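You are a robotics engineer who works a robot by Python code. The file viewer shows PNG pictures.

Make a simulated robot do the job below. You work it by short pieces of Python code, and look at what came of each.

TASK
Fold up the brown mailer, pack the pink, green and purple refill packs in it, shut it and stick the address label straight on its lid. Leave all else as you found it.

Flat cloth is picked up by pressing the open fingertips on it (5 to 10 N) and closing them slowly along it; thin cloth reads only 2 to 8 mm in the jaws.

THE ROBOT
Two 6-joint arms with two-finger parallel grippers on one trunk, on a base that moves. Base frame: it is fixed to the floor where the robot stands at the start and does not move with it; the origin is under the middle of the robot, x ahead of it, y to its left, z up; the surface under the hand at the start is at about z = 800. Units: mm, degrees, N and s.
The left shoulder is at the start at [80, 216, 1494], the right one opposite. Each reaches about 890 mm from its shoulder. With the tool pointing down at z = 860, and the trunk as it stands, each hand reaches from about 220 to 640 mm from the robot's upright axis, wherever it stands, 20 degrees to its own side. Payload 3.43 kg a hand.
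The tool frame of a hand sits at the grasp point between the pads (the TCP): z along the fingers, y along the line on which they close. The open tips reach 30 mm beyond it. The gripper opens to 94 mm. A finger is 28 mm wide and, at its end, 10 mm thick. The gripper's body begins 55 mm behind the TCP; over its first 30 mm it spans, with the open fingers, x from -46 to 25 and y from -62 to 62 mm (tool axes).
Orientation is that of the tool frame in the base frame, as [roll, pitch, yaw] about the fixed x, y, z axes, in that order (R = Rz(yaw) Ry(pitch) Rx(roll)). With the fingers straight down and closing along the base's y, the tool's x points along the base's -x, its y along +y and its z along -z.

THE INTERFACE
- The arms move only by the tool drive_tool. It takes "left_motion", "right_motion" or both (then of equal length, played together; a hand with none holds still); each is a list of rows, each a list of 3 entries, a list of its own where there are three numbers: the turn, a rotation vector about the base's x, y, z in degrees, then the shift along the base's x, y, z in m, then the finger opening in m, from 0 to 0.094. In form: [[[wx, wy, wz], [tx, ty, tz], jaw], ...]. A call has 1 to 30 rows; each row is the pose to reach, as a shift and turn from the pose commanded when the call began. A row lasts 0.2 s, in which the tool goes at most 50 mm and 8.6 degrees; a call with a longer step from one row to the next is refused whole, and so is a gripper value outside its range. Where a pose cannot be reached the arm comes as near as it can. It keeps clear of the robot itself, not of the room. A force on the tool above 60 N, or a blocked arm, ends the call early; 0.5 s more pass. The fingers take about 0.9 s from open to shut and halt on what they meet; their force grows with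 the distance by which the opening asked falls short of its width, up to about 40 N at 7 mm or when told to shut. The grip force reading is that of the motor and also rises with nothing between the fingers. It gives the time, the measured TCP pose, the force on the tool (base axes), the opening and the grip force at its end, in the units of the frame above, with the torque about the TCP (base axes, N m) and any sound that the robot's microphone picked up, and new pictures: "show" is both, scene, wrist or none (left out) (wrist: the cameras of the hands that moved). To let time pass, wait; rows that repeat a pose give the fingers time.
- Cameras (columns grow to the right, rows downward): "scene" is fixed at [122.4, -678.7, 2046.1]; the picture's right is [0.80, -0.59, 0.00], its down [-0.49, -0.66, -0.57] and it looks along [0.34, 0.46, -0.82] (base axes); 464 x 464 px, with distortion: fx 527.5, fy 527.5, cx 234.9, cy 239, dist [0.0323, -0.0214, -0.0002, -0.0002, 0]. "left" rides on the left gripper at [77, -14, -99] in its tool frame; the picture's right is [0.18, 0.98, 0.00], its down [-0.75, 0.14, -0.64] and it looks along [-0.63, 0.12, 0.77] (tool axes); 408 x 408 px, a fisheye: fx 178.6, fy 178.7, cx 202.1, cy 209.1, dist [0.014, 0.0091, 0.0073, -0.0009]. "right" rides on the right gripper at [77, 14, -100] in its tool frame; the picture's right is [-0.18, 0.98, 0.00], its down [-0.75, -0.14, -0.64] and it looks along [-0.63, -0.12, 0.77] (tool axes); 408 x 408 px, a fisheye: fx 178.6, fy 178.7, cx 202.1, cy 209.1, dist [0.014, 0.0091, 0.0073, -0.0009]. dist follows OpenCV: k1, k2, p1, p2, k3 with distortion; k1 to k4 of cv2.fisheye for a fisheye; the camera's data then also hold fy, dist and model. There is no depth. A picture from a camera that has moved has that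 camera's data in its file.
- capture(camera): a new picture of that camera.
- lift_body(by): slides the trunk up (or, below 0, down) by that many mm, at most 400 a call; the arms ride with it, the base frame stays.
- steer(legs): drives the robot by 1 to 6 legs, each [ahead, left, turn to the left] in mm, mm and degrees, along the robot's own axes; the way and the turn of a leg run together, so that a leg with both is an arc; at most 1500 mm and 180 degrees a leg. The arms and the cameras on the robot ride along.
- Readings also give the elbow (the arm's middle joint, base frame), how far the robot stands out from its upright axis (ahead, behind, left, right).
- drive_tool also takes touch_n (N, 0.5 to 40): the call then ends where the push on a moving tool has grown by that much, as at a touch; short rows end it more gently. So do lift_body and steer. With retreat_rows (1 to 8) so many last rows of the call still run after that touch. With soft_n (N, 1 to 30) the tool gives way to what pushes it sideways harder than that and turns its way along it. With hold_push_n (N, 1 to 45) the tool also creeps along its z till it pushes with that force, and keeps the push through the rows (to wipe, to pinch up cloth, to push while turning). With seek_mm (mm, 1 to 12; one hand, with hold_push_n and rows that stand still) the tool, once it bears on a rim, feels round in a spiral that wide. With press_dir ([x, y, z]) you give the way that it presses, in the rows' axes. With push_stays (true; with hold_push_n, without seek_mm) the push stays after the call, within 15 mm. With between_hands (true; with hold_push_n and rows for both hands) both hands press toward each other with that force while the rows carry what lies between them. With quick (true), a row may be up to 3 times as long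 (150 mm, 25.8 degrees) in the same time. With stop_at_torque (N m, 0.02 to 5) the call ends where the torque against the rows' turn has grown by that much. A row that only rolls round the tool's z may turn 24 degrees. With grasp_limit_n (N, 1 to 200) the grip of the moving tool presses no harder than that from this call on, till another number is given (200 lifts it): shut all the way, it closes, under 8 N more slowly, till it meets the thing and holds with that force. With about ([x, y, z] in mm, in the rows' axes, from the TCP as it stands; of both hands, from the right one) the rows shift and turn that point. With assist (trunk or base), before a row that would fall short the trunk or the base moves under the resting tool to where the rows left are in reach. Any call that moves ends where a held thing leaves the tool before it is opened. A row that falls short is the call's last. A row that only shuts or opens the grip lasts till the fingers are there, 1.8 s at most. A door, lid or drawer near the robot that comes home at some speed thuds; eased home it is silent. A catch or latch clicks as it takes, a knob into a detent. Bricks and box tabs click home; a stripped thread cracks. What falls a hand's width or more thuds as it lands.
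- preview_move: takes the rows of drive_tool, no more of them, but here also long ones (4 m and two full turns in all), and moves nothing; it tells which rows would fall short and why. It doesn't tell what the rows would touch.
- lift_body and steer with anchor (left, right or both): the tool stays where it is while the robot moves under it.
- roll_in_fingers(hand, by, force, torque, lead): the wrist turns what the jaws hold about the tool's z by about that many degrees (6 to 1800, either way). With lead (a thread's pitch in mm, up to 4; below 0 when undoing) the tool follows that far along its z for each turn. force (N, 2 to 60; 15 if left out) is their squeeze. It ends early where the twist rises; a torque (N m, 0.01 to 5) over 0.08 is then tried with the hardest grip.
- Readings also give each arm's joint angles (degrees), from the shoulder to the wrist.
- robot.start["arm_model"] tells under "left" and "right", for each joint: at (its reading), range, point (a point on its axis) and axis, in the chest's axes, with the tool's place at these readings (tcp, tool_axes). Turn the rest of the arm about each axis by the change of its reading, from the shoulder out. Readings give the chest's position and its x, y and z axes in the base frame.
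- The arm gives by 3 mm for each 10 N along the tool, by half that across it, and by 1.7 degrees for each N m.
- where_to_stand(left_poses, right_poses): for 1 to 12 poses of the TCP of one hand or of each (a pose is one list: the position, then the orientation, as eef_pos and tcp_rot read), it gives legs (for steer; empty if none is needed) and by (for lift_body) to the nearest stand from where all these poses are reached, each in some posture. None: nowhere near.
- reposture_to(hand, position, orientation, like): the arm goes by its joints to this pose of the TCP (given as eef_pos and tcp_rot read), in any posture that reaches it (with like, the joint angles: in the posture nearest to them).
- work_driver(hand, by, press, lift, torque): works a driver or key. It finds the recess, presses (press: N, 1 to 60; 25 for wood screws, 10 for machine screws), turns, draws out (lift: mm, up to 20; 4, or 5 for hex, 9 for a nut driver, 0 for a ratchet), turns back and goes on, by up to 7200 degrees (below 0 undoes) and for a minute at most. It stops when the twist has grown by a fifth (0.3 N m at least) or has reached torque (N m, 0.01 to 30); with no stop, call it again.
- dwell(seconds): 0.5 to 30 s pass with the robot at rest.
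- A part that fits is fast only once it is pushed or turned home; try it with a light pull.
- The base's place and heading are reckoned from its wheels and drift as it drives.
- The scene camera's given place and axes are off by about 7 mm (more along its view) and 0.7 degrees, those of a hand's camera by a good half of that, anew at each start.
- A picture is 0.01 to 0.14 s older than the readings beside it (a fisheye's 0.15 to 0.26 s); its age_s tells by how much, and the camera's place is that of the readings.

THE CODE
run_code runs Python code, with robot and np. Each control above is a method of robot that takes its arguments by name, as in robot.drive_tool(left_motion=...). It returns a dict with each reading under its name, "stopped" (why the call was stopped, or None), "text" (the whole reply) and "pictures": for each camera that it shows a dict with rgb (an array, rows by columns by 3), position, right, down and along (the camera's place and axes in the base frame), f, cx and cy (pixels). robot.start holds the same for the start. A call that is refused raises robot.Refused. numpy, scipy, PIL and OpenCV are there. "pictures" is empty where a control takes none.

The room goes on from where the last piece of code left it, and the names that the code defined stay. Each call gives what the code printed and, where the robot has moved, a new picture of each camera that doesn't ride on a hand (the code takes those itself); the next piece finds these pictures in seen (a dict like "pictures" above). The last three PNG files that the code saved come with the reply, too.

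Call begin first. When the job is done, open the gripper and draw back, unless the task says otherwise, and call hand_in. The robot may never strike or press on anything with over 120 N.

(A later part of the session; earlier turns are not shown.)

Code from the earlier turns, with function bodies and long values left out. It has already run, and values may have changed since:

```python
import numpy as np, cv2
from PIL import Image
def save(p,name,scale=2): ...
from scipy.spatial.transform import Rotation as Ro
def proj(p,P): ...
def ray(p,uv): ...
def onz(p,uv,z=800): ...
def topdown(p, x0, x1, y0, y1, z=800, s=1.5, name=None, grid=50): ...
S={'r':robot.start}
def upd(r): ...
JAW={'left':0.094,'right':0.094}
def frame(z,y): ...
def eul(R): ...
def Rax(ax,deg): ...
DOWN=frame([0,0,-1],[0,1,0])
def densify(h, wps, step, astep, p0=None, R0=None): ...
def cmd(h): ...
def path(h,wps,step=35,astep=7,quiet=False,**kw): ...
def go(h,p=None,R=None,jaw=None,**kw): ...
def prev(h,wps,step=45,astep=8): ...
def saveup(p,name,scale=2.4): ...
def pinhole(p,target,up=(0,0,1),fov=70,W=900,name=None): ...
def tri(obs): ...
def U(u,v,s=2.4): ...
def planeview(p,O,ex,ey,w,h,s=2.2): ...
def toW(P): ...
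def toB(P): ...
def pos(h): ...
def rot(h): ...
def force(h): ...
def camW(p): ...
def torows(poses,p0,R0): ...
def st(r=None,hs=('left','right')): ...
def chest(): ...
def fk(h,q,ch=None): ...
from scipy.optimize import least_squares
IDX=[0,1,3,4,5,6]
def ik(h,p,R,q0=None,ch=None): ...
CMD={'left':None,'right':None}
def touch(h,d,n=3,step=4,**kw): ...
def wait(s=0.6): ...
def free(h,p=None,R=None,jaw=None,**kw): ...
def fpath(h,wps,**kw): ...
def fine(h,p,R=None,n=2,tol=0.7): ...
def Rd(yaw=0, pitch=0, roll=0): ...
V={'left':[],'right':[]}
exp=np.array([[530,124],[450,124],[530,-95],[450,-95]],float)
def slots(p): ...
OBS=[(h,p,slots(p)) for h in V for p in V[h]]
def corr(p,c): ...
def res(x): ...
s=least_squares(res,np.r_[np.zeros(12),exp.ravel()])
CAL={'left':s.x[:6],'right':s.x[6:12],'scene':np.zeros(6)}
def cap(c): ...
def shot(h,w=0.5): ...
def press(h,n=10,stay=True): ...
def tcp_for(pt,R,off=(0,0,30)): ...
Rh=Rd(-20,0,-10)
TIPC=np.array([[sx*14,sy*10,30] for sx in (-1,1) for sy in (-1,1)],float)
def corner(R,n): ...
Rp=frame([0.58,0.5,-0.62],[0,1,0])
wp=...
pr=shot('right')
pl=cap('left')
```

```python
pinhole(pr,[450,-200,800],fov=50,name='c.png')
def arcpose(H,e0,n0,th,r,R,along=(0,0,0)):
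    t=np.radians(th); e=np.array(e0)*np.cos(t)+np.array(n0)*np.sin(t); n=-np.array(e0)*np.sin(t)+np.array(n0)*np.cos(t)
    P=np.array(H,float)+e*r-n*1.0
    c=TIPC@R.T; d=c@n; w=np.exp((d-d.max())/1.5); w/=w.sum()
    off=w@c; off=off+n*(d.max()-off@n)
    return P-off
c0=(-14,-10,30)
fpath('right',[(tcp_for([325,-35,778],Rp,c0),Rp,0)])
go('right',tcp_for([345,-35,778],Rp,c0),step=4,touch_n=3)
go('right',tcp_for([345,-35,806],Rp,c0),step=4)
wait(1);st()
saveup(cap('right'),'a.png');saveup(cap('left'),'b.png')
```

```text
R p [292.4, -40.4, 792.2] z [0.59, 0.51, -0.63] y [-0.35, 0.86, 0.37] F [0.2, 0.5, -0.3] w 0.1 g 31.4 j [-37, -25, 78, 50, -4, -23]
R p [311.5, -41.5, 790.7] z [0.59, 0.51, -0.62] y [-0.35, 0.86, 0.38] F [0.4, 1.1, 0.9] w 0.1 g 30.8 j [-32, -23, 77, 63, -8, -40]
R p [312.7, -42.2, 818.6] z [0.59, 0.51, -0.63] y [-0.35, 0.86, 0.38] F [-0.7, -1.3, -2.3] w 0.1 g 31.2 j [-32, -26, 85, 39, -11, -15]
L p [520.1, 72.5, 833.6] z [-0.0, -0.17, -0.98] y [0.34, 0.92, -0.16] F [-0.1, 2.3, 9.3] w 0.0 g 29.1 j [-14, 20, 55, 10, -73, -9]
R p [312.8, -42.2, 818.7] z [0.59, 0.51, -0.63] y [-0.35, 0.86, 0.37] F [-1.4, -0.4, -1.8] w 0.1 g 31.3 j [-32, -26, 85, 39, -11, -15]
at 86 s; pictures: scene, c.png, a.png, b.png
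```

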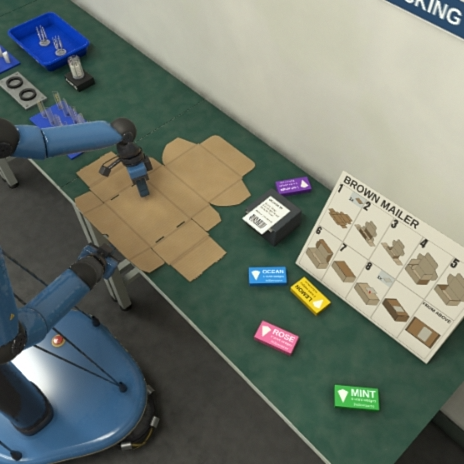

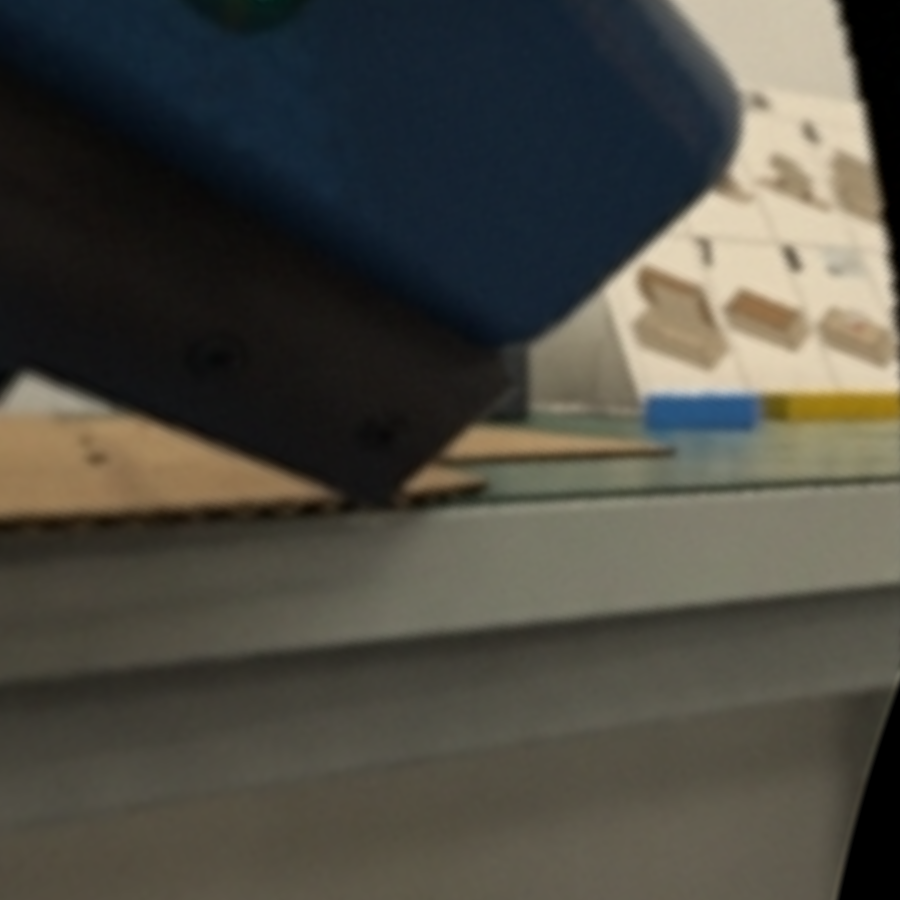

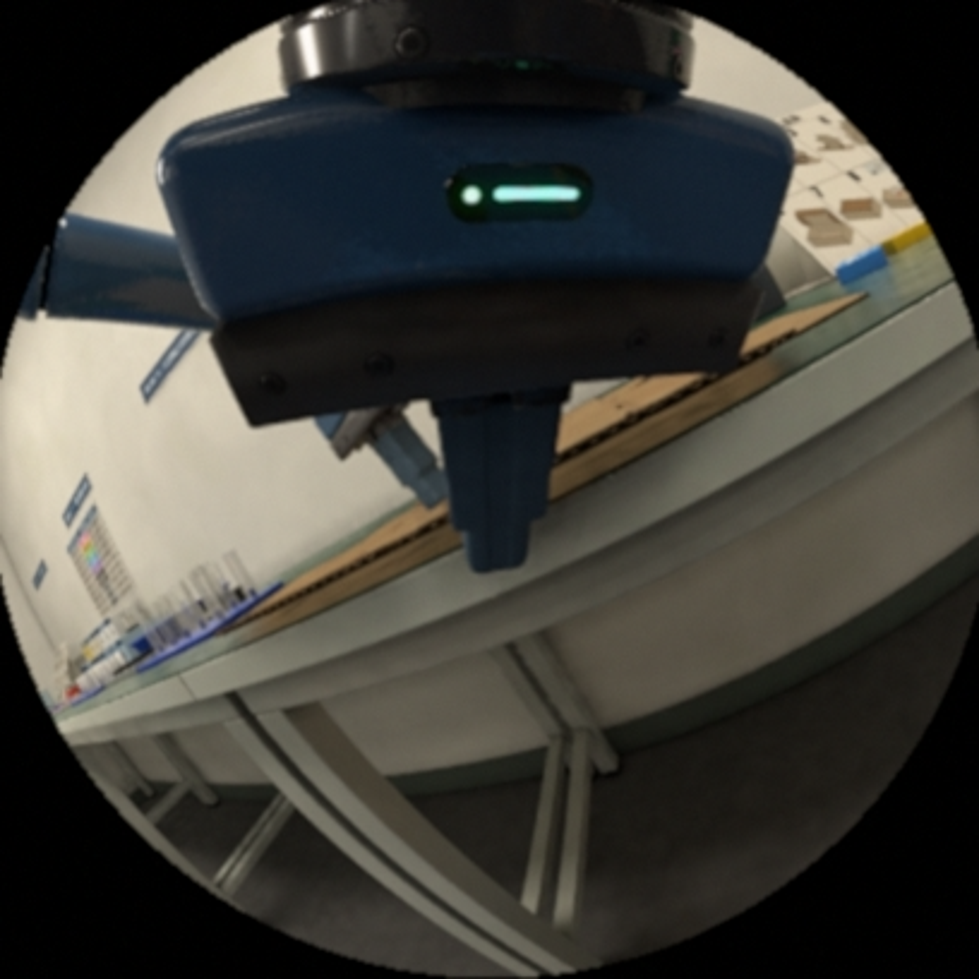

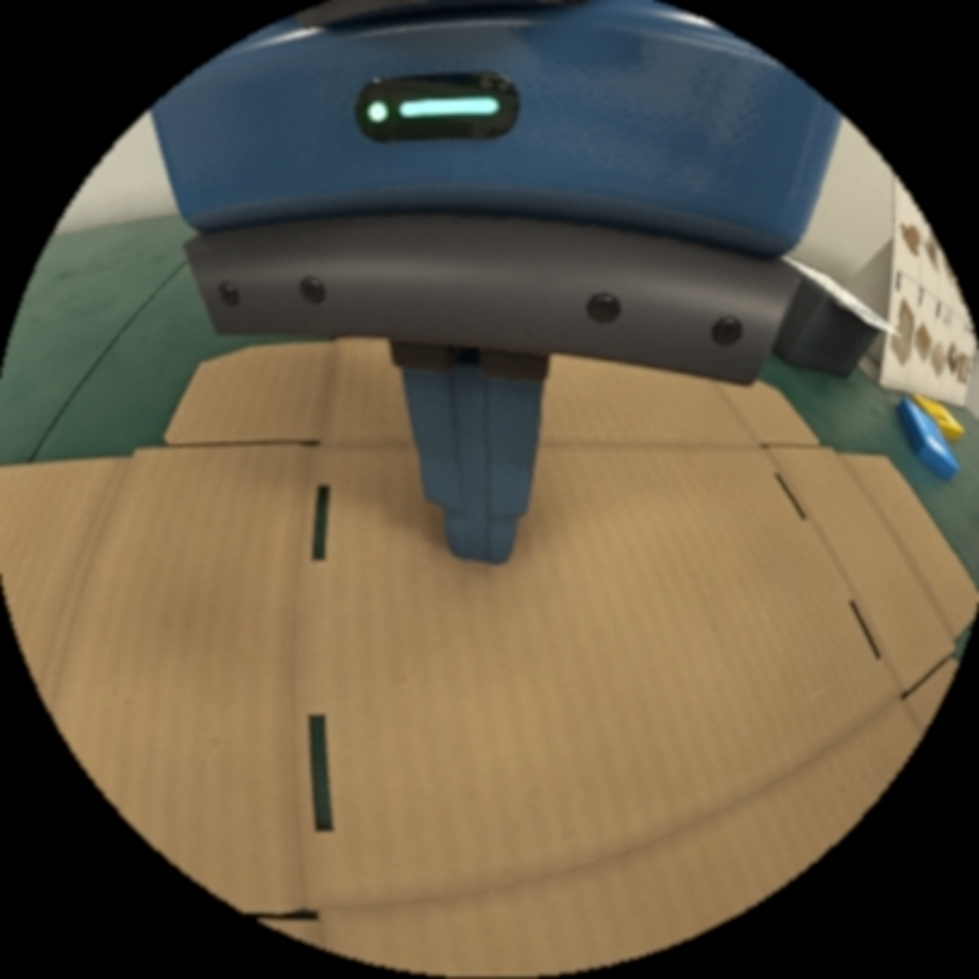

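```python
def slerp(R0,R1,t): return Ro.from_rotvec(Ro.from_matrix(R1@R0.T).as_rotvec()*np.clip(t,0,1)).as_matrix()@R0
Hf=[414,-30,801]; e0=[-1,0,0]; n0=[0,0,1]
Rp2=frame([0.55,0.25,-0.8],[0,1,0])
def fp(th,r=60): 
    R=slerp(Rp,Rp2,(th-30)/60); return (arcpose(Hf,e0,n0,th,r,R),R,0)
path('right',[(tcp_for([352,-35,822],Rp,c0),Rp,0),fp(30,64)],step=5)
wait(1);st(hs=('right',))
for ths in ([40,50,60],[70,80,90]):
    path('right',[fp(t) for t in ths],step=6,astep=4,quiet=True); wait(1);st(hs=('right',))
pa=cap('left')
path('right',[fp(t,66) for t in (80,70,60,50,40)],step=8,astep=4,quiet=True); wait(1.5);st()
pb=cap('left')
saveup(pa,'a.png',2);saveup(pb,'b.png',2);saveup(cap('right'),'c.png',2)
```

```text
R p [329.6, -53.2, 838.8] z [0.59, 0.51, -0.63] y [-0.35, 0.86, 0.37] F [-4.4, 0.4, -1.3] w 0.1 g 31.0 j [-25, -26, 90, 43, -19, -24]
R p [329.7, -53.2, 838.9] z [0.59, 0.51, -0.63] y [-0.35, 0.86, 0.37] F [-4.9, -0.4, -1.4] w 0.1 g 31.1 j [-25, -26, 90, 43, -19, -24]
R p [352.6, -39.3, 866.8] z [0.57, 0.39, -0.72] y [-0.25, 0.92, 0.3] F [-2.0, -1.0, -3.1] w 0.1 g 31.1 j [-33, -24, 98, 2, -30, 23]
R p [381.9, -31.0, 879.5] z [0.55, 0.26, -0.79] y [-0.14, 0.97, 0.21] F [-3.4, -0.2, -0.2] w 0.1 g 31.2 j [-35, -18, 99, -9, -45, 35]
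L p [523.1, 70.9, 833.6] z [0.0, -0.18, -0.98] y [0.34, 0.92, -0.17] F [3.4, -3.7, 10.5] w 0.0 g 28.9 j [-14, 20, 55, 10, -72, -10]
R p [335.8, -48.0, 852.3] z [0.58, 0.47, -0.66] y [-0.31, 0.88, 0.35] F [0.1, -0.4, -0.3] w 0.1 g 31.2 j [-28, -26, 94, 23, -21, 0]
at 99 s; pictures: scene, a.png, b.png, c.png
```

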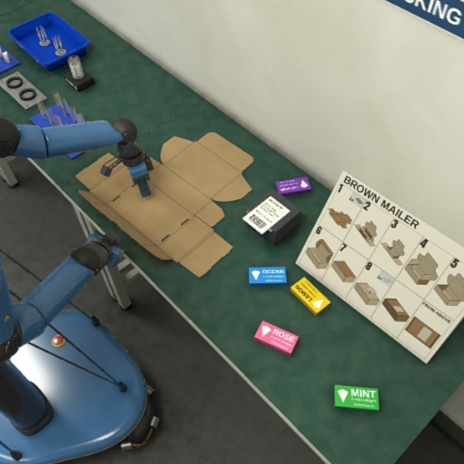

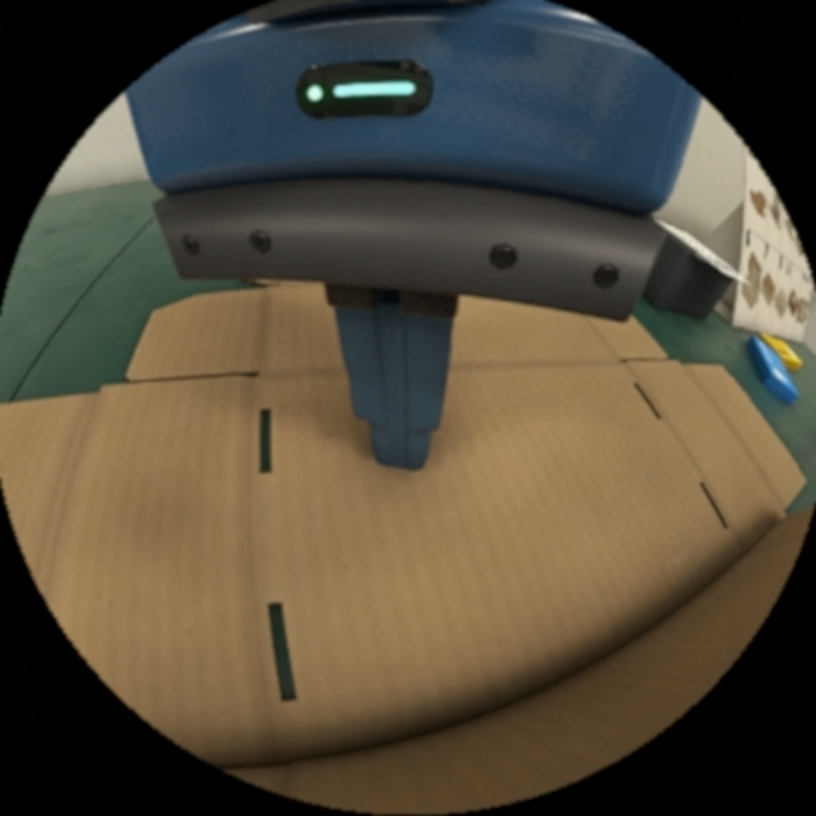

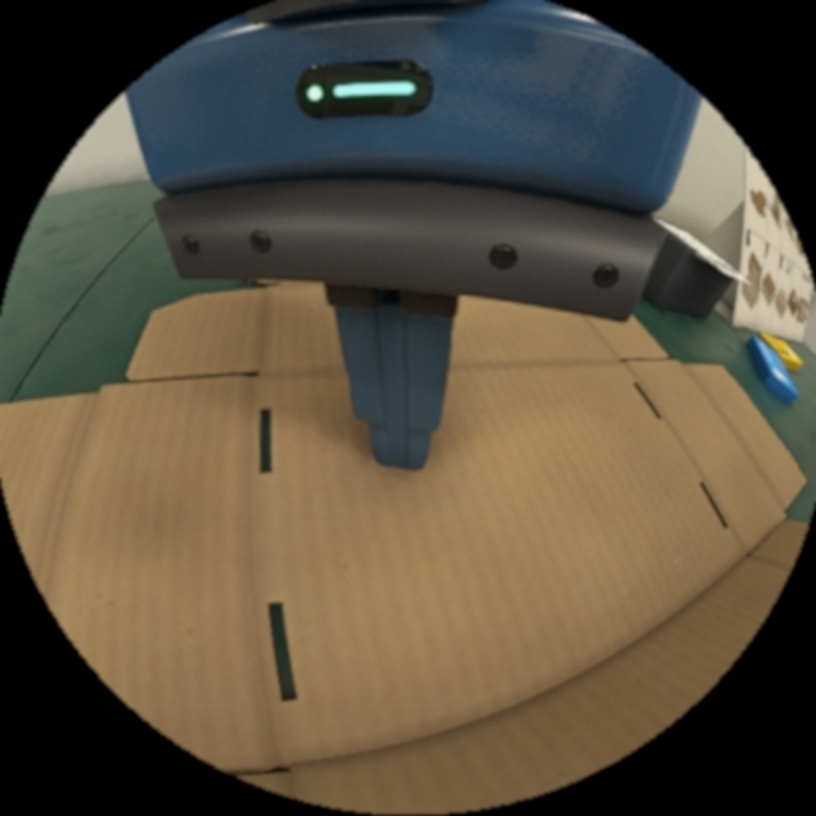

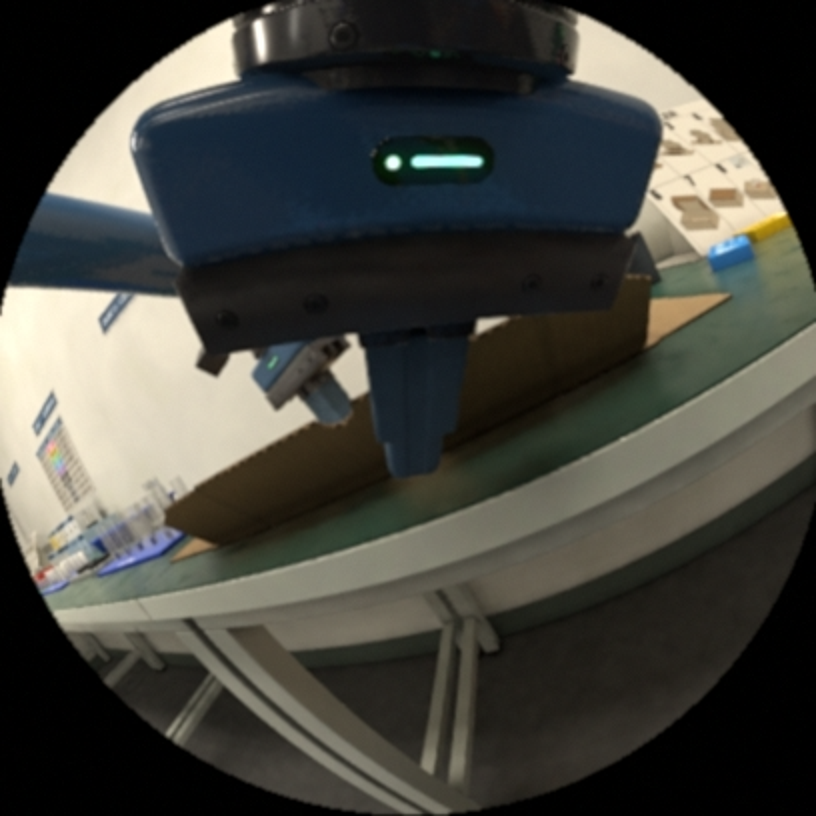

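```python
from matplotlib.path import Path as MP
```

```text
Traceback (most recent call last):
  File "code16", line 2, in <module>
    from matplotlib.path import Path as MP
ModuleNotFoundError: No module named 'matplotlib'
at 99 s; pictures: none, as the robot has not moved
```

```python
a_=73.5
PAN={}  # name:(parent, hinge point, outward dir, polygon)
PAN['base']=(None,None,None,[(-a_,-116),(a_,-116),(a_,116),(-a_,116)])
PAN['F']=('base',(-a_,0),(-1,0),[(-a_,-112),(-a_,112),(-150.5,112),(-150.5,12),(-142,0),(-150.5,-12),(-150.5,-112)])
PAN['B']=('base',(a_,0),(1,0),[(a_,-112),(a_,112),(151.5,112),(151.5,-112)])
PAN['lid']=('B',(151.5,0),(1,0),[(151.5,-105),(151.5,105),(295.5,105),(295.5,-105)])
PAN['T']=('lid',(295.5,0),(1,0),[(295.5,-101),(295.5,101),(352,101),(364,96),(370,84),(370,-84),(364,-96),(352,-101)])
for sg,n in ((1,'L'),(-1,'R')):
    PAN['eF'+n]=('F',(0,112*sg),(0,sg),[(-76,112*sg),(-76,182.5*sg),(-133,182.5*sg),(-147,159*sg),(-150,112*sg)])
    PAN['eB'+n]=('B',(0,112*sg),(0,sg),[(76,112*sg),(76,182.5*sg),(134,182.5*sg),(148,159*sg),(151,112*sg)])
    PAN['S'+n]=('base',(0,116*sg),(0,sg),[(-75,116*sg),(75,116*sg),(75,193.5*sg),(-75,193.5*sg)])
    PAN['r'+n]=('S'+n,(0,193.5*sg),(0,sg),[(-71,193.5*sg),(71,193.5*sg),(71,200*sg),(-71,200*sg)])
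    PAN['I'+n]=('r'+n,(0,200*sg),(0,sg),[(-71,200*sg),(71,200*sg),(68.5,278*sg),(-68.5,278*sg)])
    PAN['W'+n]=('lid',(0,105*sg),(0,sg),[(153,105*sg),(157,121*sg),(166,136*sg),(180,151*sg),(215,174*sg),(266,174*sg),(290,105*sg)])
ST={k:0. for k in PAN if k!='base'}; ST.update(x=487.5,y=14.3,yaw=0.1,z=801.,pitch=0.,roll=0.)
def frames(s):
    T={}; M=np.eye(4); M[:3,:3]=Rax([0,0,1],s['yaw'])@Rax([0,1,0],s['pitch'])@Rax([1,0,0],s['roll']); M[:3,3]=[s['x'],s['y'],s['z']]; T['base']=M
    for k,(par,hp,d,poly) in PAN.items():
        if par is None: continue
        R=Rax(np.cross([d[0],d[1],0],[0,0,1]),s[k]); P=np.array([hp[0],hp[1],0.]); M=np.eye(4); M[:3,:3]=R; M[:3,3]=P-R@P; T[k]=T[par]@M
    return T
def pw(k,pt,s=None,T=None):
    T=(T or frames(s or ST))[k]; pt=np.atleast_2d(np.array(pt,float))
    if pt.shape[1]==2: pt=np.c_[pt,np.zeros(len(pt))]
    o=pt@T[:3,:3].T+T[:3,3]; return o[0] if len(o)==1 else o
def inpoly(P,poly):
    poly=np.array(poly,float); x,y=P[:,0],P[:,1]; c=np.zeros(len(P),bool)
    for i in range(len(poly)):
        (x1,y1),(x2,y2)=poly[i],poly[i-1]
        if y1!=y2: c^=((y1>y)!=(y2>y))&(x<(x2-x1)*(y-y1)/(y2-y1)+x1)
    return c
EDG=[]
for k,(par,hp,d,poly) in PAN.items():
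    for i in range(len(poly)):
        A_,B_=np.array(poly[i],float),np.array(poly[i-1],float); EDG.append((k,A_,B_))
for sx in (-1,1):
    for sy in (-1,1): EDG.append(('base',np.array([sx*24.2,sy*109.2]),np.array([sx*54.2,sy*109.2])))
def samples(ds):
    out={}
    for k,A_,B_ in EDG:
        L=np.linalg.norm(B_-A_); n=max(1,int(L/ds)); t=(np.arange(n)+.5)/n
        out.setdefault(k,[]).append(np.c_[A_+(B_-A_)*t[:,None],np.tile((B_-A_)/L,(n,1))])
    return {k:np.vstack(v) for k,v in out.items()}
def visible(P,c,T):
    vis=np.ones(len(P),bool)
    for k,(par,hp,d,poly) in PAN.items():
        Ti=np.linalg.inv(T[k]); Pl=P@Ti[:3,:3].T+Ti[:3,3]; cl=Ti[:3,:3]@c+Ti[:3,3]
        m=(Pl[:,2]*cl[2]<0)&(np.abs(Pl[:,2])>1.5)
        t=cl[2]/np.where(m,cl[2]-Pl[:,2],1); X=cl+(Pl-cl)*t[:,None]
        vis&=~(m&inpoly(X,poly))
    return vis
def overlay(p,name=None,s=None,scale=2.4,crop=None,hid=False,extra=None):
    T=frames(s or ST); sm=samples(3)
    im=cv2.resize(p['rgb'],None,fx=scale,fy=scale,interpolation=cv2.INTER_CUBIC)
    P=np.vstack([pw(k,v[:,:2],T=T) for k,v in sm.items()]); vis=visible(P,p['position'],T)
    uv=(proj(p,P)+.5)*scale-.5
    for (u,v),w in zip(uv,vis):
        if w or hid: cv2.circle(im,(int(round(u)),int(round(v))),1,(255,0,0) if w else (0,200,255),-1)
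    if extra is not None:
        for u,v in (proj(p,extra)+.5)*scale-.5: cv2.circle(im,(int(round(u)),int(round(v))),3,(255,255,0),-1)
    if p['model']=='fisheye': im=np.ascontiguousarray(im[::-1,::-1])
    if crop: im=im[int(crop[1]*scale):int(crop[3]*scale),int(crop[0]*scale):int(crop[2]*scale)]
    if name: Image.fromarray(im).save(name)
    return im
from scipy.ndimage import map_coordinates
def brown(rgb):
    f=rgb.astype(float); r,g,b=f[...,0],f[...,1],f[...,2]
    return (r>g*1.08)&(g>b*1.15)&(r<g*1.6)&(r>25)
def fit(ps,keys,s=None,ranges=(12,8,5,3,2.5),panels=None,camkey=None):
    s=dict(s or ST); sm=samples(5)
    if panels: sm={k:v for k,v in sm.items() if k in panels}
    pre=[(cv2.GaussianBlur(np.log(p['rgb'].astype(np.float32)+15),(0,0),0.8),cv2.dilate(brown(p['rgb']).astype(np.uint8),np.ones((3,3))),cv2.dilate(((p['rgb'][...,2].astype(int)>p['rgb'][...,1].astype(int)+3)|(p['rgb'].max(2)<8)).astype(np.uint8),np.ones((5,5)))) for p in ps]
    def pts(s,d=0):
        T=frames(s); return np.vstack([pw(k,v[:,:2]+d*v[:,2:],T=T) for k,v in sm.items()])
    for rg in ranges:
        T=frames(s); P=pts(s); P2=pts(s,1); tg=[]
        for p,(L,bm,bad) in zip(ps,pre):
            uv=proj(p,P); t=proj(p,P2)-uv; t/=np.linalg.norm(t,axis=1,keepdims=True)+1e-9; n=np.c_[-t[:,1],t[:,0]]
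            H=p['rgb'].shape[0]; ok=visible(P,p['position'],T)&(uv.min(1)>3)&(uv.max(1)<H-4)
            o=np.arange(-rg,rg+.01,.25); Q=uv[:,None,:]+o[None,:,None]*n[:,None,:]
            smp=lambda I,Q,od=1: map_coordinates(I,[Q[...,1],Q[...,0]],order=od,mode='nearest')
            g=sum((smp(L[...,c],Q+n[:,None]*.7)-smp(L[...,c],Q-n[:,None]*.7))**2 for c in range(3))**.5
            g=np.minimum(g,0.6+0.1*g)*smp(bm,Q,0)*(1-smp(bad,Q,0))*(1-0.5*(o/rg)**2)
            j=g.argmax(1); gm=g.max(1); ok&=(gm>0.07)&(j>0)&(j<len(o)-1)
            tg.append((p,ok,Q[np.arange(len(P)),j],n,np.minimum(gm/0.25,1)))
        def f(x):
            s2=dict(s); s2.update(zip(keys,x)); P=pts(s2)
            return np.concatenate([((proj(p,P[ok])-q[ok])*n[ok]).sum(1)*w[ok] for p,ok,q,n,w in tg]+[(x-x0)*0.03])
        x0=np.array([s[k] for k in keys],float); r=least_squares(f,x0,loss='cauchy',f_scale=max(0.6,rg/4),max_nfev=15); s.update(zip(keys,map(float,r.x)))
    print({k:round(s[k],1) for k in keys},'n',len(r.fun),'med',round(float(np.median(np.abs(r.fun))),2))
    return s
pl,pr,ps=cap('left'),cap('right'),cap('scene')
ST.update(F=55,yaw=4,x=492,y=10)
ST=fit([pl],['x','y','yaw']); ST=fit([pl,pr],['x','y','yaw','F'])
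overlay(pl,'a.png',scale=2);overlay(pr,'b.png',scale=2);overlay(ps,'c.png',scale=4,crop=(60,110,300,300))
```

```text
{'x': 496.7, 'y': 12.0, 'yaw': 4.4} n 468 med 0.37
{'x': 496.7, 'y': 11.7, 'yaw': 4.4, 'F': 46.9} n 676 med 0.41
at 99 s; pictures: a.png, b.png, c.png
```

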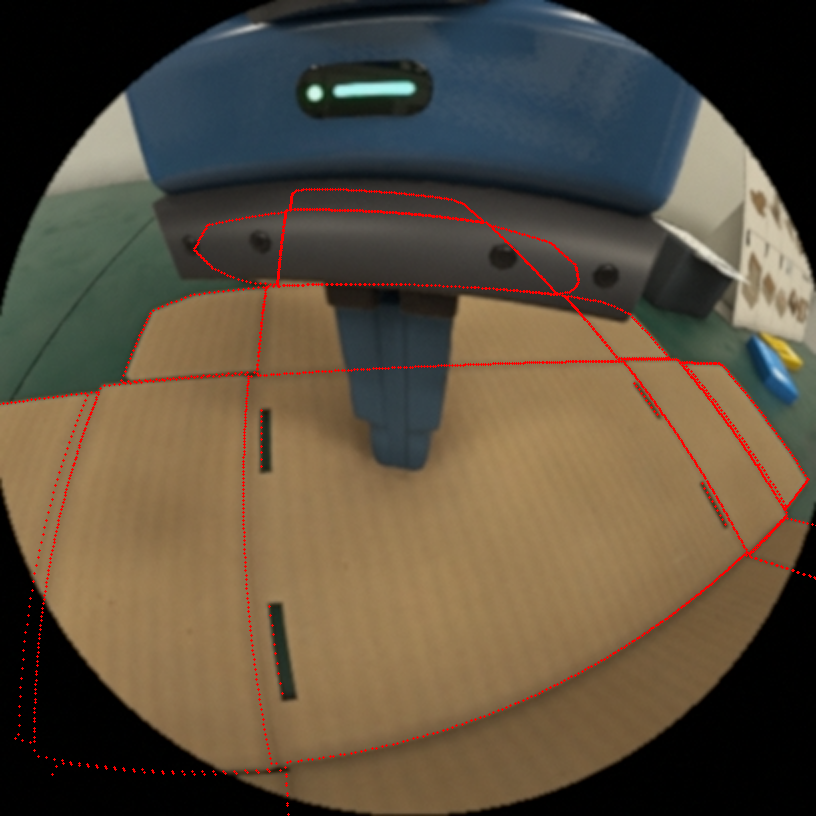

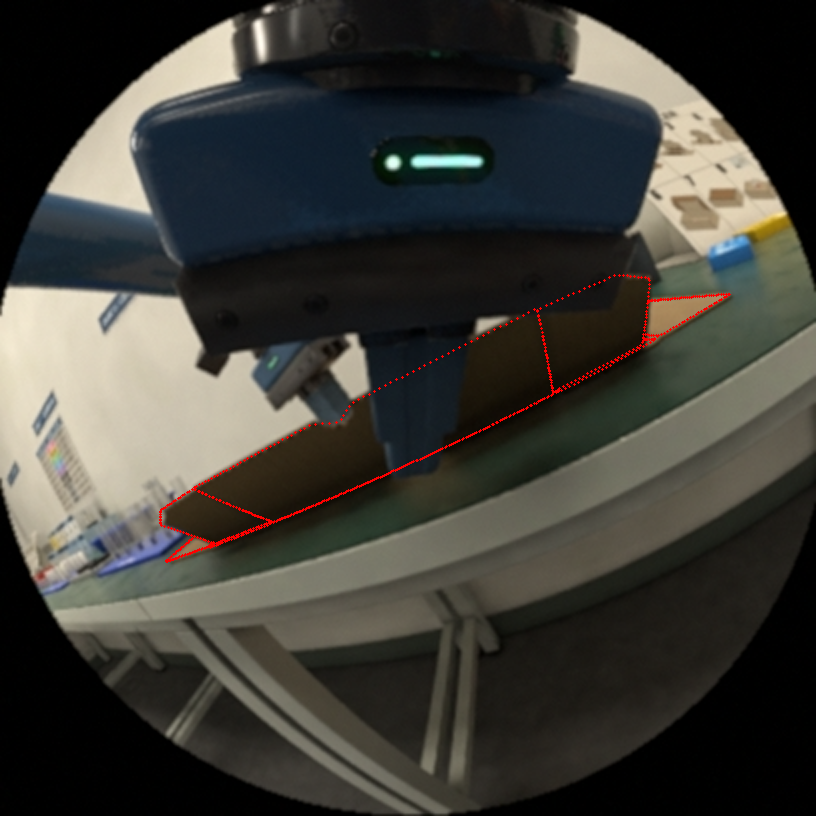

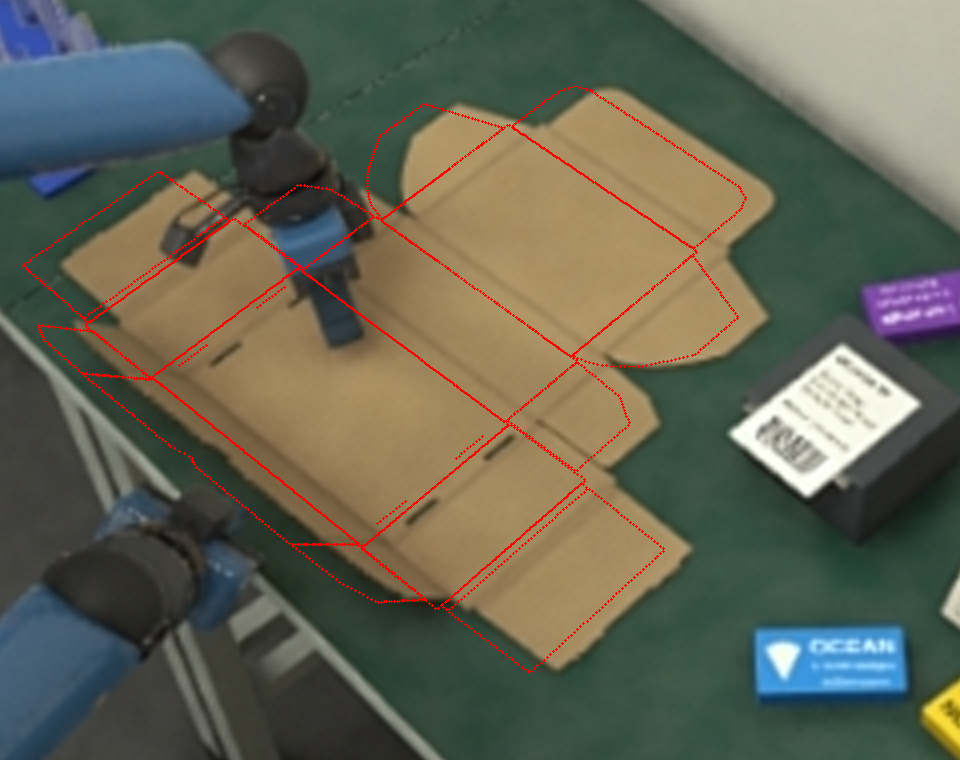

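```python
ps0=camW(robot.capture(camera='scene')['pictures']['scene'])
cor=[('IL',(68.5,278),(197,171)),('IL',(-68.5,278),(60,265)),('IR',(68.5,-278),(693,548)),('IR',(-68.5,-278),(557,670)),('WL',(266,174),(459,103)),('WR',(266,-174),(768,317)),('base',(-39.2,109.2),(227,353)),('base',(-39.2,-109.2),(423,511)),('base',(39.2,-109.2),(498,448)),('lid',(295.5,-103),(729,247)),('lid',(295.5,103),(551,126))]
PP=np.array([pw(k,pt) for k,pt,uv in cor]); UV=np.array([((u+.5)/4-.5+60,(v+.5)/4-.5+110) for k,pt,(u,v) in cor])
s=least_squares(lambda c:np.r_[(proj(corr(ps0,c),PP)-UV).ravel()/0.5,c[:3]/10,c[3:]/0.8],np.zeros(6)); print(np.round(s.x,2),np.round(s.fun[:-6]*.5,1))
CAL['scene']=s.x; ps=cap('scene')
overlay(ps,'c.png',scale=4,crop=(60,110,300,300))
def boxpts(x0,x1,y0,y1,z0,z1,d=7):
    g=[np.linspace(a,b,max(2,int(np.ceil((b-a)/d))+1)) for a,b in ((x0,x1),(y0,y1),(z0,z1))]
    G=np.stack(np.meshgrid(*g,indexing='ij'),-1); m=np.ones(G.shape[:3],bool); m[1:-1,1:-1,1:-1]=False
    return G[m]
def cylpts(r,z0,z1,d=10):
    a=np.linspace(0,2*np.pi,int(2*np.pi*r/d),endpoint=False)
    return np.array([[r*np.cos(t),r*np.sin(t),z] for t in a for z in np.linspace(z0,z1,int((z1-z0)/d)+1)])
def sphpts(r,n=120):
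    i=np.arange(n)+.5; ph=np.arccos(1-2*i/n); th=np.pi*(1+5**.5)*i
    return r*np.c_[np.cos(th)*np.sin(ph),np.sin(th)*np.sin(ph),np.cos(ph)]
_HB={}
def handparts(h,w=0):
    if h not in _HB:
        cy=-14 if h=='left' else 14
        _HB[h]={'body':np.vstack([boxpts(-46,25,-62,62,-85,-55,10),boxpts(-40,30,-62,62,-125,-85,12),cylpts(40,-205,-125,14),sphpts(42)+[0,0,-205]]),
                'cam':np.vstack([boxpts(62,102,cy-22,cy+22,-128,-88,10),boxpts(30,80,cy-15,cy+15,-145,-120,12)])}
    f=np.vstack([boxpts(-14,14,w/2,w/2+10,12,30,5),boxpts(-14,14,w/2,w/2+16,-55,12,7)])
    return dict(_HB[h],fing=np.vstack([f,f*[1,-1,1]]))
def segd(P,A,B):
    d=B-A; t=np.clip((P-A)@d/(d@d),0,1); return np.linalg.norm(P-A-t[:,None]*d,axis=1)
def pandist(P,k,T):
    Ti=T[k]; Pl=(P-Ti[:3,3])@Ti[:3,:3]; poly=np.array(PAN[k][3],float)
    d2=np.min([segd(Pl[:,:2],poly[i],poly[i-1]) for i in range(len(poly))],0); d2[inpoly(Pl,poly)]=0
    return np.hypot(d2,Pl[:,2])
OBST={'table':(349,960,-900,1500,740,800),'disp':(668,835,-345,-222,800,895),'sleeves':(438,580,368,600,800,885),'wall':(900,1200,-2000,2000,0,2000),'ocean':(530,650,-460,-345,800,822)}
def boxd(P,b):
    lo=np.array(b[0::2]);hi=np.array(b[1::2]); q=np.maximum(lo-P,P-hi)
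    return np.linalg.norm(np.maximum(q,0),axis=1)+np.minimum(q.max(1),0)
from scipy.spatial import cKDTree
def cloud(h,p,R,w=0,q=None):
    c={k:v@R.T+p for k,v in handparts(h,w).items()}
    if q is not None:
        J=fk(h,q)[2]; sp=sphpts(45,40)
        c['arm']=np.vstack([sp+J[3]+(J[5]-J[3])*t for t in np.linspace(0,1,9)])
    return c
def clear(h,p,R,w=0,s=None,q=None,other=None,parts=None):
    T=frames(s or ST); out={}
    for k,P in cloud(h,np.array(p,float),R,w,q).items():
        if parts and k not in parts: continue
        d={n:pandist(P,n,T).min() for n in PAN}; d.update({n:boxd(P,b).min() for n,b in OBST.items()})
        if other is not None: d['hand']=other.query(P)[0].min()
        n=min(d,key=d.get); out[k]=(n,round(float(d[n])))
    return out
def otree(h,p=None,R=None,w=None,q=None):
    return cKDTree(np.vstack(list(cloud(h,pos(h) if p is None else np.array(p,float),rot(h) if R is None else R,S['r'][h+'_width'] if w is None else w,S['r'][h+'_joint angles'] if q is None else q).values())))
def handov(p,h,name,scale=2.4):
    P=np.vstack(list(cloud(h,pos(h),rot(h),S['r'][h+'_width'],None).values()))
    im=cv2.resize(p['rgb'],None,fx=scale,fy=scale,interpolation=cv2.INTER_CUBIC); o=im.copy()
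    for u,v in (proj(p,P)+.5)*scale-.5: cv2.circle(o,(int(u),int(v)),1,(255,255,0),-1)
    uv=(proj(p,P)*scale).astype(int); a,b=np.maximum(uv.min(0)-30,0),uv.max(0)+30
    Image.fromarray(np.hstack([im[a[1]:b[1],a[0]:b[0]],o[a[1]:b[1],a[0]:b[0]]])).save(name)
handov(ps,'left','a.png',7); handov(ps,'right','b.png',7)
print(clear('left',pos('left'),rot('left'),other=otree('right')))
```

```text
[14.82  1.94 -0.74  0.07 -1.37 -0.32] [-0.2 -0.2  0.2 -0.4  0.3  0.2  0.2  0.2  0.2  0.2  0.5  0.   0.2  0.1
 -0.2 -0.2  0.5 -0.5 -0.2  0.7 -1.6 -0.1]
{'body': ('SL', 75), 'cam': ('F', 80), 'fing': ('base', 1)}
at 99 s; pictures: c.png, a.png, b.png
```

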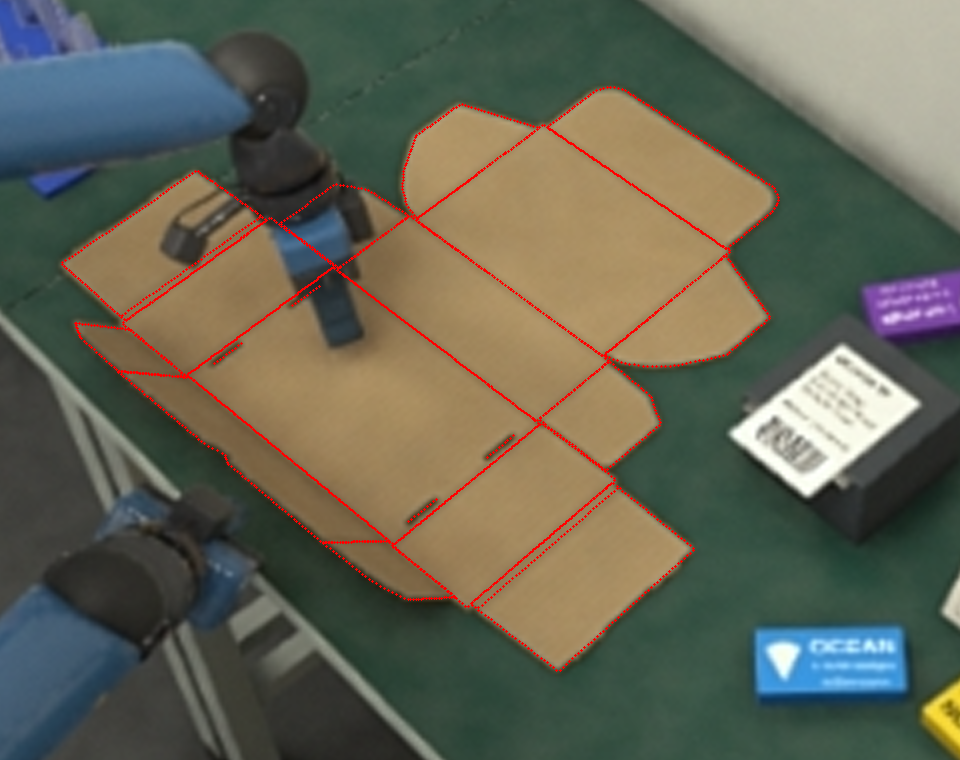

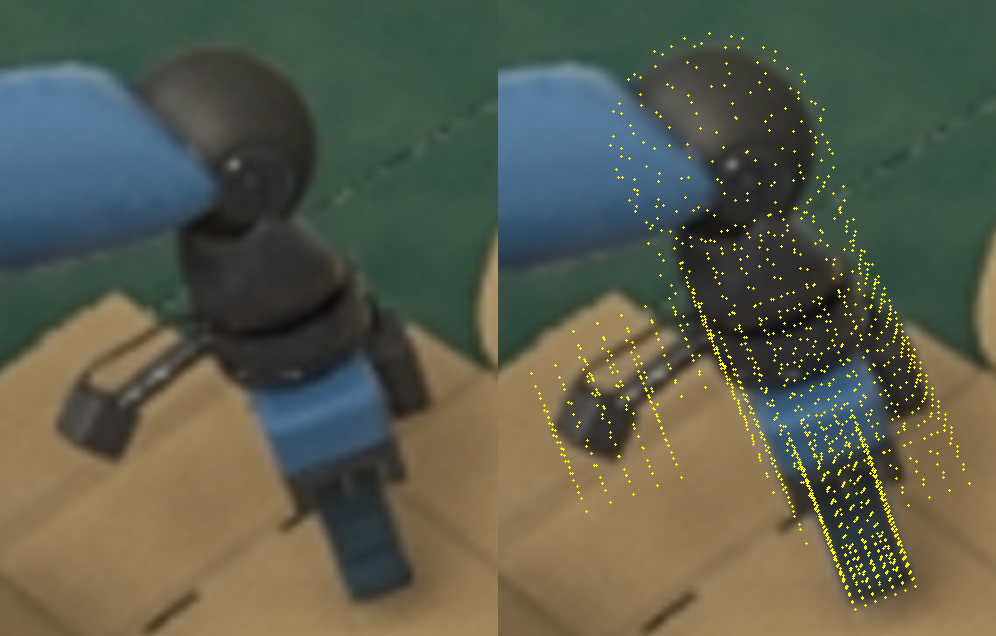

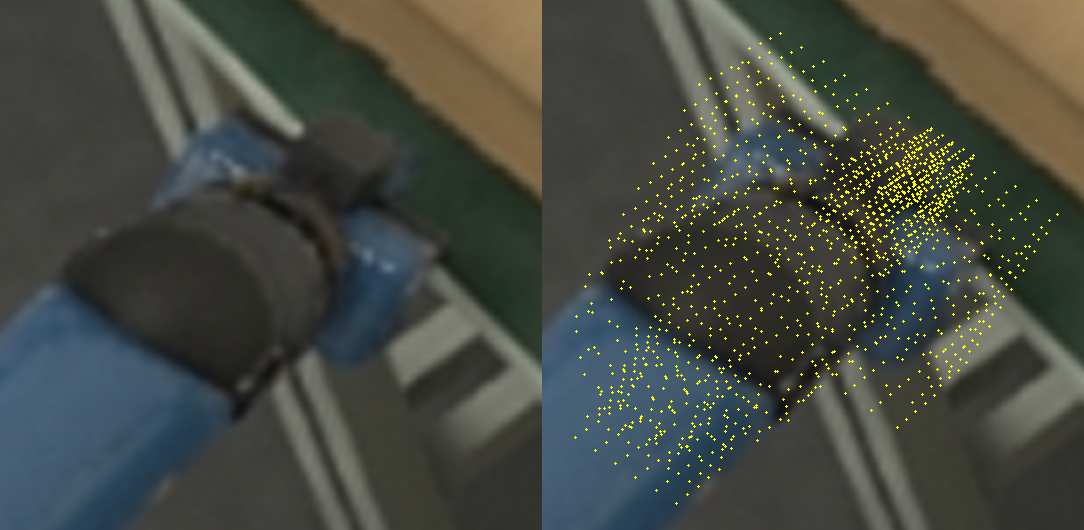

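```python
_HB={}
def handparts(h,w=0):
    if h not in _HB:
        cy=-14 if h=='left' else 14
        _HB[h]={'body':np.vstack([boxpts(-25,25,-60,60,-122,-55,10),boxpts(-52,-20,-18,18,-130,-70,10),cylpts(38,-205,-122,14),sphpts(40)+[0,0,-205]]),
                'cam':np.vstack([boxpts(64,102,cy-19,cy+19,-128,-86,10),boxpts(30,80,cy-15,cy+15,-145,-120,12)])}
    f=np.vstack([boxpts(-14,14,w/2,w/2+10,12,30,5),boxpts(-14,14,w/2,w/2+16,-55,12,7)])
    return dict(_HB[h],fing=np.vstack([f,f*[1,-1,1]]))
def Raz(az,pitch,spin=0): return Rax([0,0,1],az)@Rax([0,1,0],-pitch)@DOWN@Rax([0,0,1],spin)
def ontop(P,R,n=(0,0,-1),w=0):
    c=np.array([[sx*14,sy*(10+w/2),30] for sx in (-1,1) for sy in (-1,1)],float)@R.T; n=np.array(n,float); d=c@n
    ww=np.exp((d-d.max())/1.5); ww/=ww.sum(); off=ww@c; off=off+n*(d.max()-off@n)
    return np.array(P,float)-off
def chz(dz):
    c,Rc=chest(); return (np.array([c[0],c[1],1494+dz]),Rc)
hyp=dict(ST,x=440,y=14,yaw=0,F=47,B=125)
res_=[]
for (X,Y) in ((-30,40),(-30,70),(-10,70)):
  for az in (-90,-70,-50):
    for pit in (45,60):
      for sp in (-90,-45,0,45,90,135,180):
        R=Raz(az,pit,sp); p=ontop(pw('base',(X,Y),hyp)+[0,0,1],R)
        c=clear('left',p,R,s=hyp,parts=('body','cam')); m=min(v[1] for v in c.values())
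        res_.append((m,X,Y,az,pit,sp,c,p,R))
res_.sort(key=lambda t:-t[0])
for t in res_[:14]:
    q,e=ik('left',t[7],t[8],ch=chz(-100)); print(t[:7],np.round(q[IDX]),round(e,1),clear('left',t[7],t[8],s=hyp,parts=('fing',)))
```

```text
(6, -30, 70, -50, 45, -45, {'body': ('WL', 10), 'cam': ('eFL', 6)}) [ -3. -19. 105.  38. -58. -15.] 0.0 {'fing': ('base', 1)}
(6, -10, 70, -70, 60, 135, {'body': ('SL', 6), 'cam': ('WL', 6)}) [ 11.  -8.  87.  62. -76. 130.] 0.0 {'fing': ('base', 1)}
(5, -30, 70, -50, 60, -45, {'body': ('eFL', 5), 'cam': ('eFL', 17)}) [  6. -21.  98.  62. -54. -39.] 0.0 {'fing': ('base', 1)}
(4, -30, 40, -50, 45, -45, {'body': ('WL', 10), 'cam': ('F', 4)}) [-10. -18. 104.  34. -54.  -7.] 0.0 {'fing': ('base', 1)}
(2, -30, 40, -50, 60, -45, {'body': ('eFL', 2), 'cam': ('eFL', 15)}) [ -3. -21.  98.  61. -47. -34.] 0.0 {'fing': ('base', 1)}
(2, -30, 70, -90, 60, 135, {'body': ('WL', 2), 'cam': ('WL', 8)}) [ 11.  -0.  79.  58. -94. 120.] 0.0 {'fing': ('base', 1)}
(1, -30, 70, -70, 45, 90, {'body': ('WL', 1), 'cam': ('WL', 2)}) [   4.  -12.   98.   44.  -76. -171.] 0.0 {'fing': ('base', 1)}
(1, -30, 70, -70, 60, 135, {'body': ('SL', 6), 'cam': ('WL', 1)}) [ 11. -11.  90.  61. -77. 130.] 0.0 {'fing': ('base', 1)}
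(1, -30, 70, -50, 45, 0, {'body': ('F', 3), 'cam': ('eFL', 1)}) [ -3. -19. 105.  38. -58. -60.] 0.0 {'fing': ('base', 1)}
(1, -10, 70, -90, 45, 90, {'body': ('WL', 1), 'cam': ('eBL', 22)}) [   1.   -1.   92.   40.  -90. -172.] 32.2 {'fing': ('base', 1)}
(1, -10, 70, -90, 45, 180, {'body': ('eBL', 1), 'cam': ('lid', 7)}) [  4.  -0.  87.  45. -91.  85.] 0.0 {'fing': ('base', 1)}
(1, -10, 70, -50, 60, -45, {'body': ('SL', 6), 'cam': ('F', 1)}) [  5. -18.  95.  62. -54. -38.] 0.0 {'fing': ('base', 1)}
(0, -30, 40, -90, 45, -90, {'body': ('lid', 0), 'cam': ('WL', 22)}) [ -0.  -3.  90.  45. -87.  -2.] 0.0 {'fing': ('base', 1)}
(0, -30, 40, -90, 45, -45, {'body': ('WL', 0), 'cam': ('eFL', 6)}) [ -1.  -3.  91.  45. -87. -46.] 0.0 {'fing': ('base', 1)}
at 99 s; pictures: none, as the robot has not moved
```

```python
def look(keys,cams=('left','right','scene'),ranges=(8,5,3,2.5),save=True,panels=None,w=0.5):
    global ST,PIC
    if w: wait(w)
    PIC={c:cap(c) for c in ('left','right','scene')}
    if keys: ST=fit([PIC[c] for c in cams],keys,ranges=ranges,panels=panels)
    if save: show()
def show(hid=False):
    overlay(PIC['left'],'a.png',scale=2,hid=hid);overlay(PIC['right'],'b.png',scale=2,hid=hid);overlay(PIC['scene'],'c.png',scale=4,crop=(50,90,300,320),hid=hid)
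def up(h,d=25,jaw=None,**kw): return free(h,pos(h)+[0,0,d],rot(h),jaw,**kw)
def slide(h,X,Y,nx,ny,nyaw,n=8,jaw=94,spin=0):
    # press both open fingertips on the floor panel at (X,Y) and slide the mailer to a new pose
    R=Rd(ST['yaw']+spin); P=pw('base',(X,Y))
    free(h,P+[0,0,45],R,jaw,quiet=True); touch(h,[0,0,-22],3,2.5,quiet=True); press(h,n,False)
    s2=dict(ST,x=nx,y=ny,yaw=nyaw); P2=pw('base',(X,Y),s2)
    CMD[h]=None; go(h,pos(h)+(P2-P),Rax([0,0,1],nyaw-ST['yaw'])@rot(h),step=6,astep=1.5,hold_push_n=n)
    ST.update(s2); up(h,20,quiet=True)
fpath('right',[([330,-120,920],Rp2,0),([450,-270,980],Rd(20,10),0)],quiet=True)
up('left',30,quiet=True)
free('left',pw('base',(10,10))+[0,0,70],Rd(4),94,quiet=True)
slide('left',10,10,440,20,0)
look(['x','y','yaw','F'])
```

```text
L p [506.5, 23.2, 832.2] z [0.0, 0.0, -1.0] y [-0.07, 1.0, -0.0] F [-1.3, -0.1, 6.8] w 93.9 g 0.1 j [-24, 22, 51, 0, -74, 28]
L p [453.5, 29.3, 833.1] z [0.01, -0.0, -1.0] y [0.0, 1.0, -0.0] F [4.8, 0.6, 7.7] w 93.8 g 0.0 j [-27, 12, 67, 0, -78, 26]
{'x': 447.1, 'y': 16.7, 'yaw': -0.1, 'F': 49.7} n 927 med 0.7
at 111 s; pictures: scene, a.png, b.png, c.png
```

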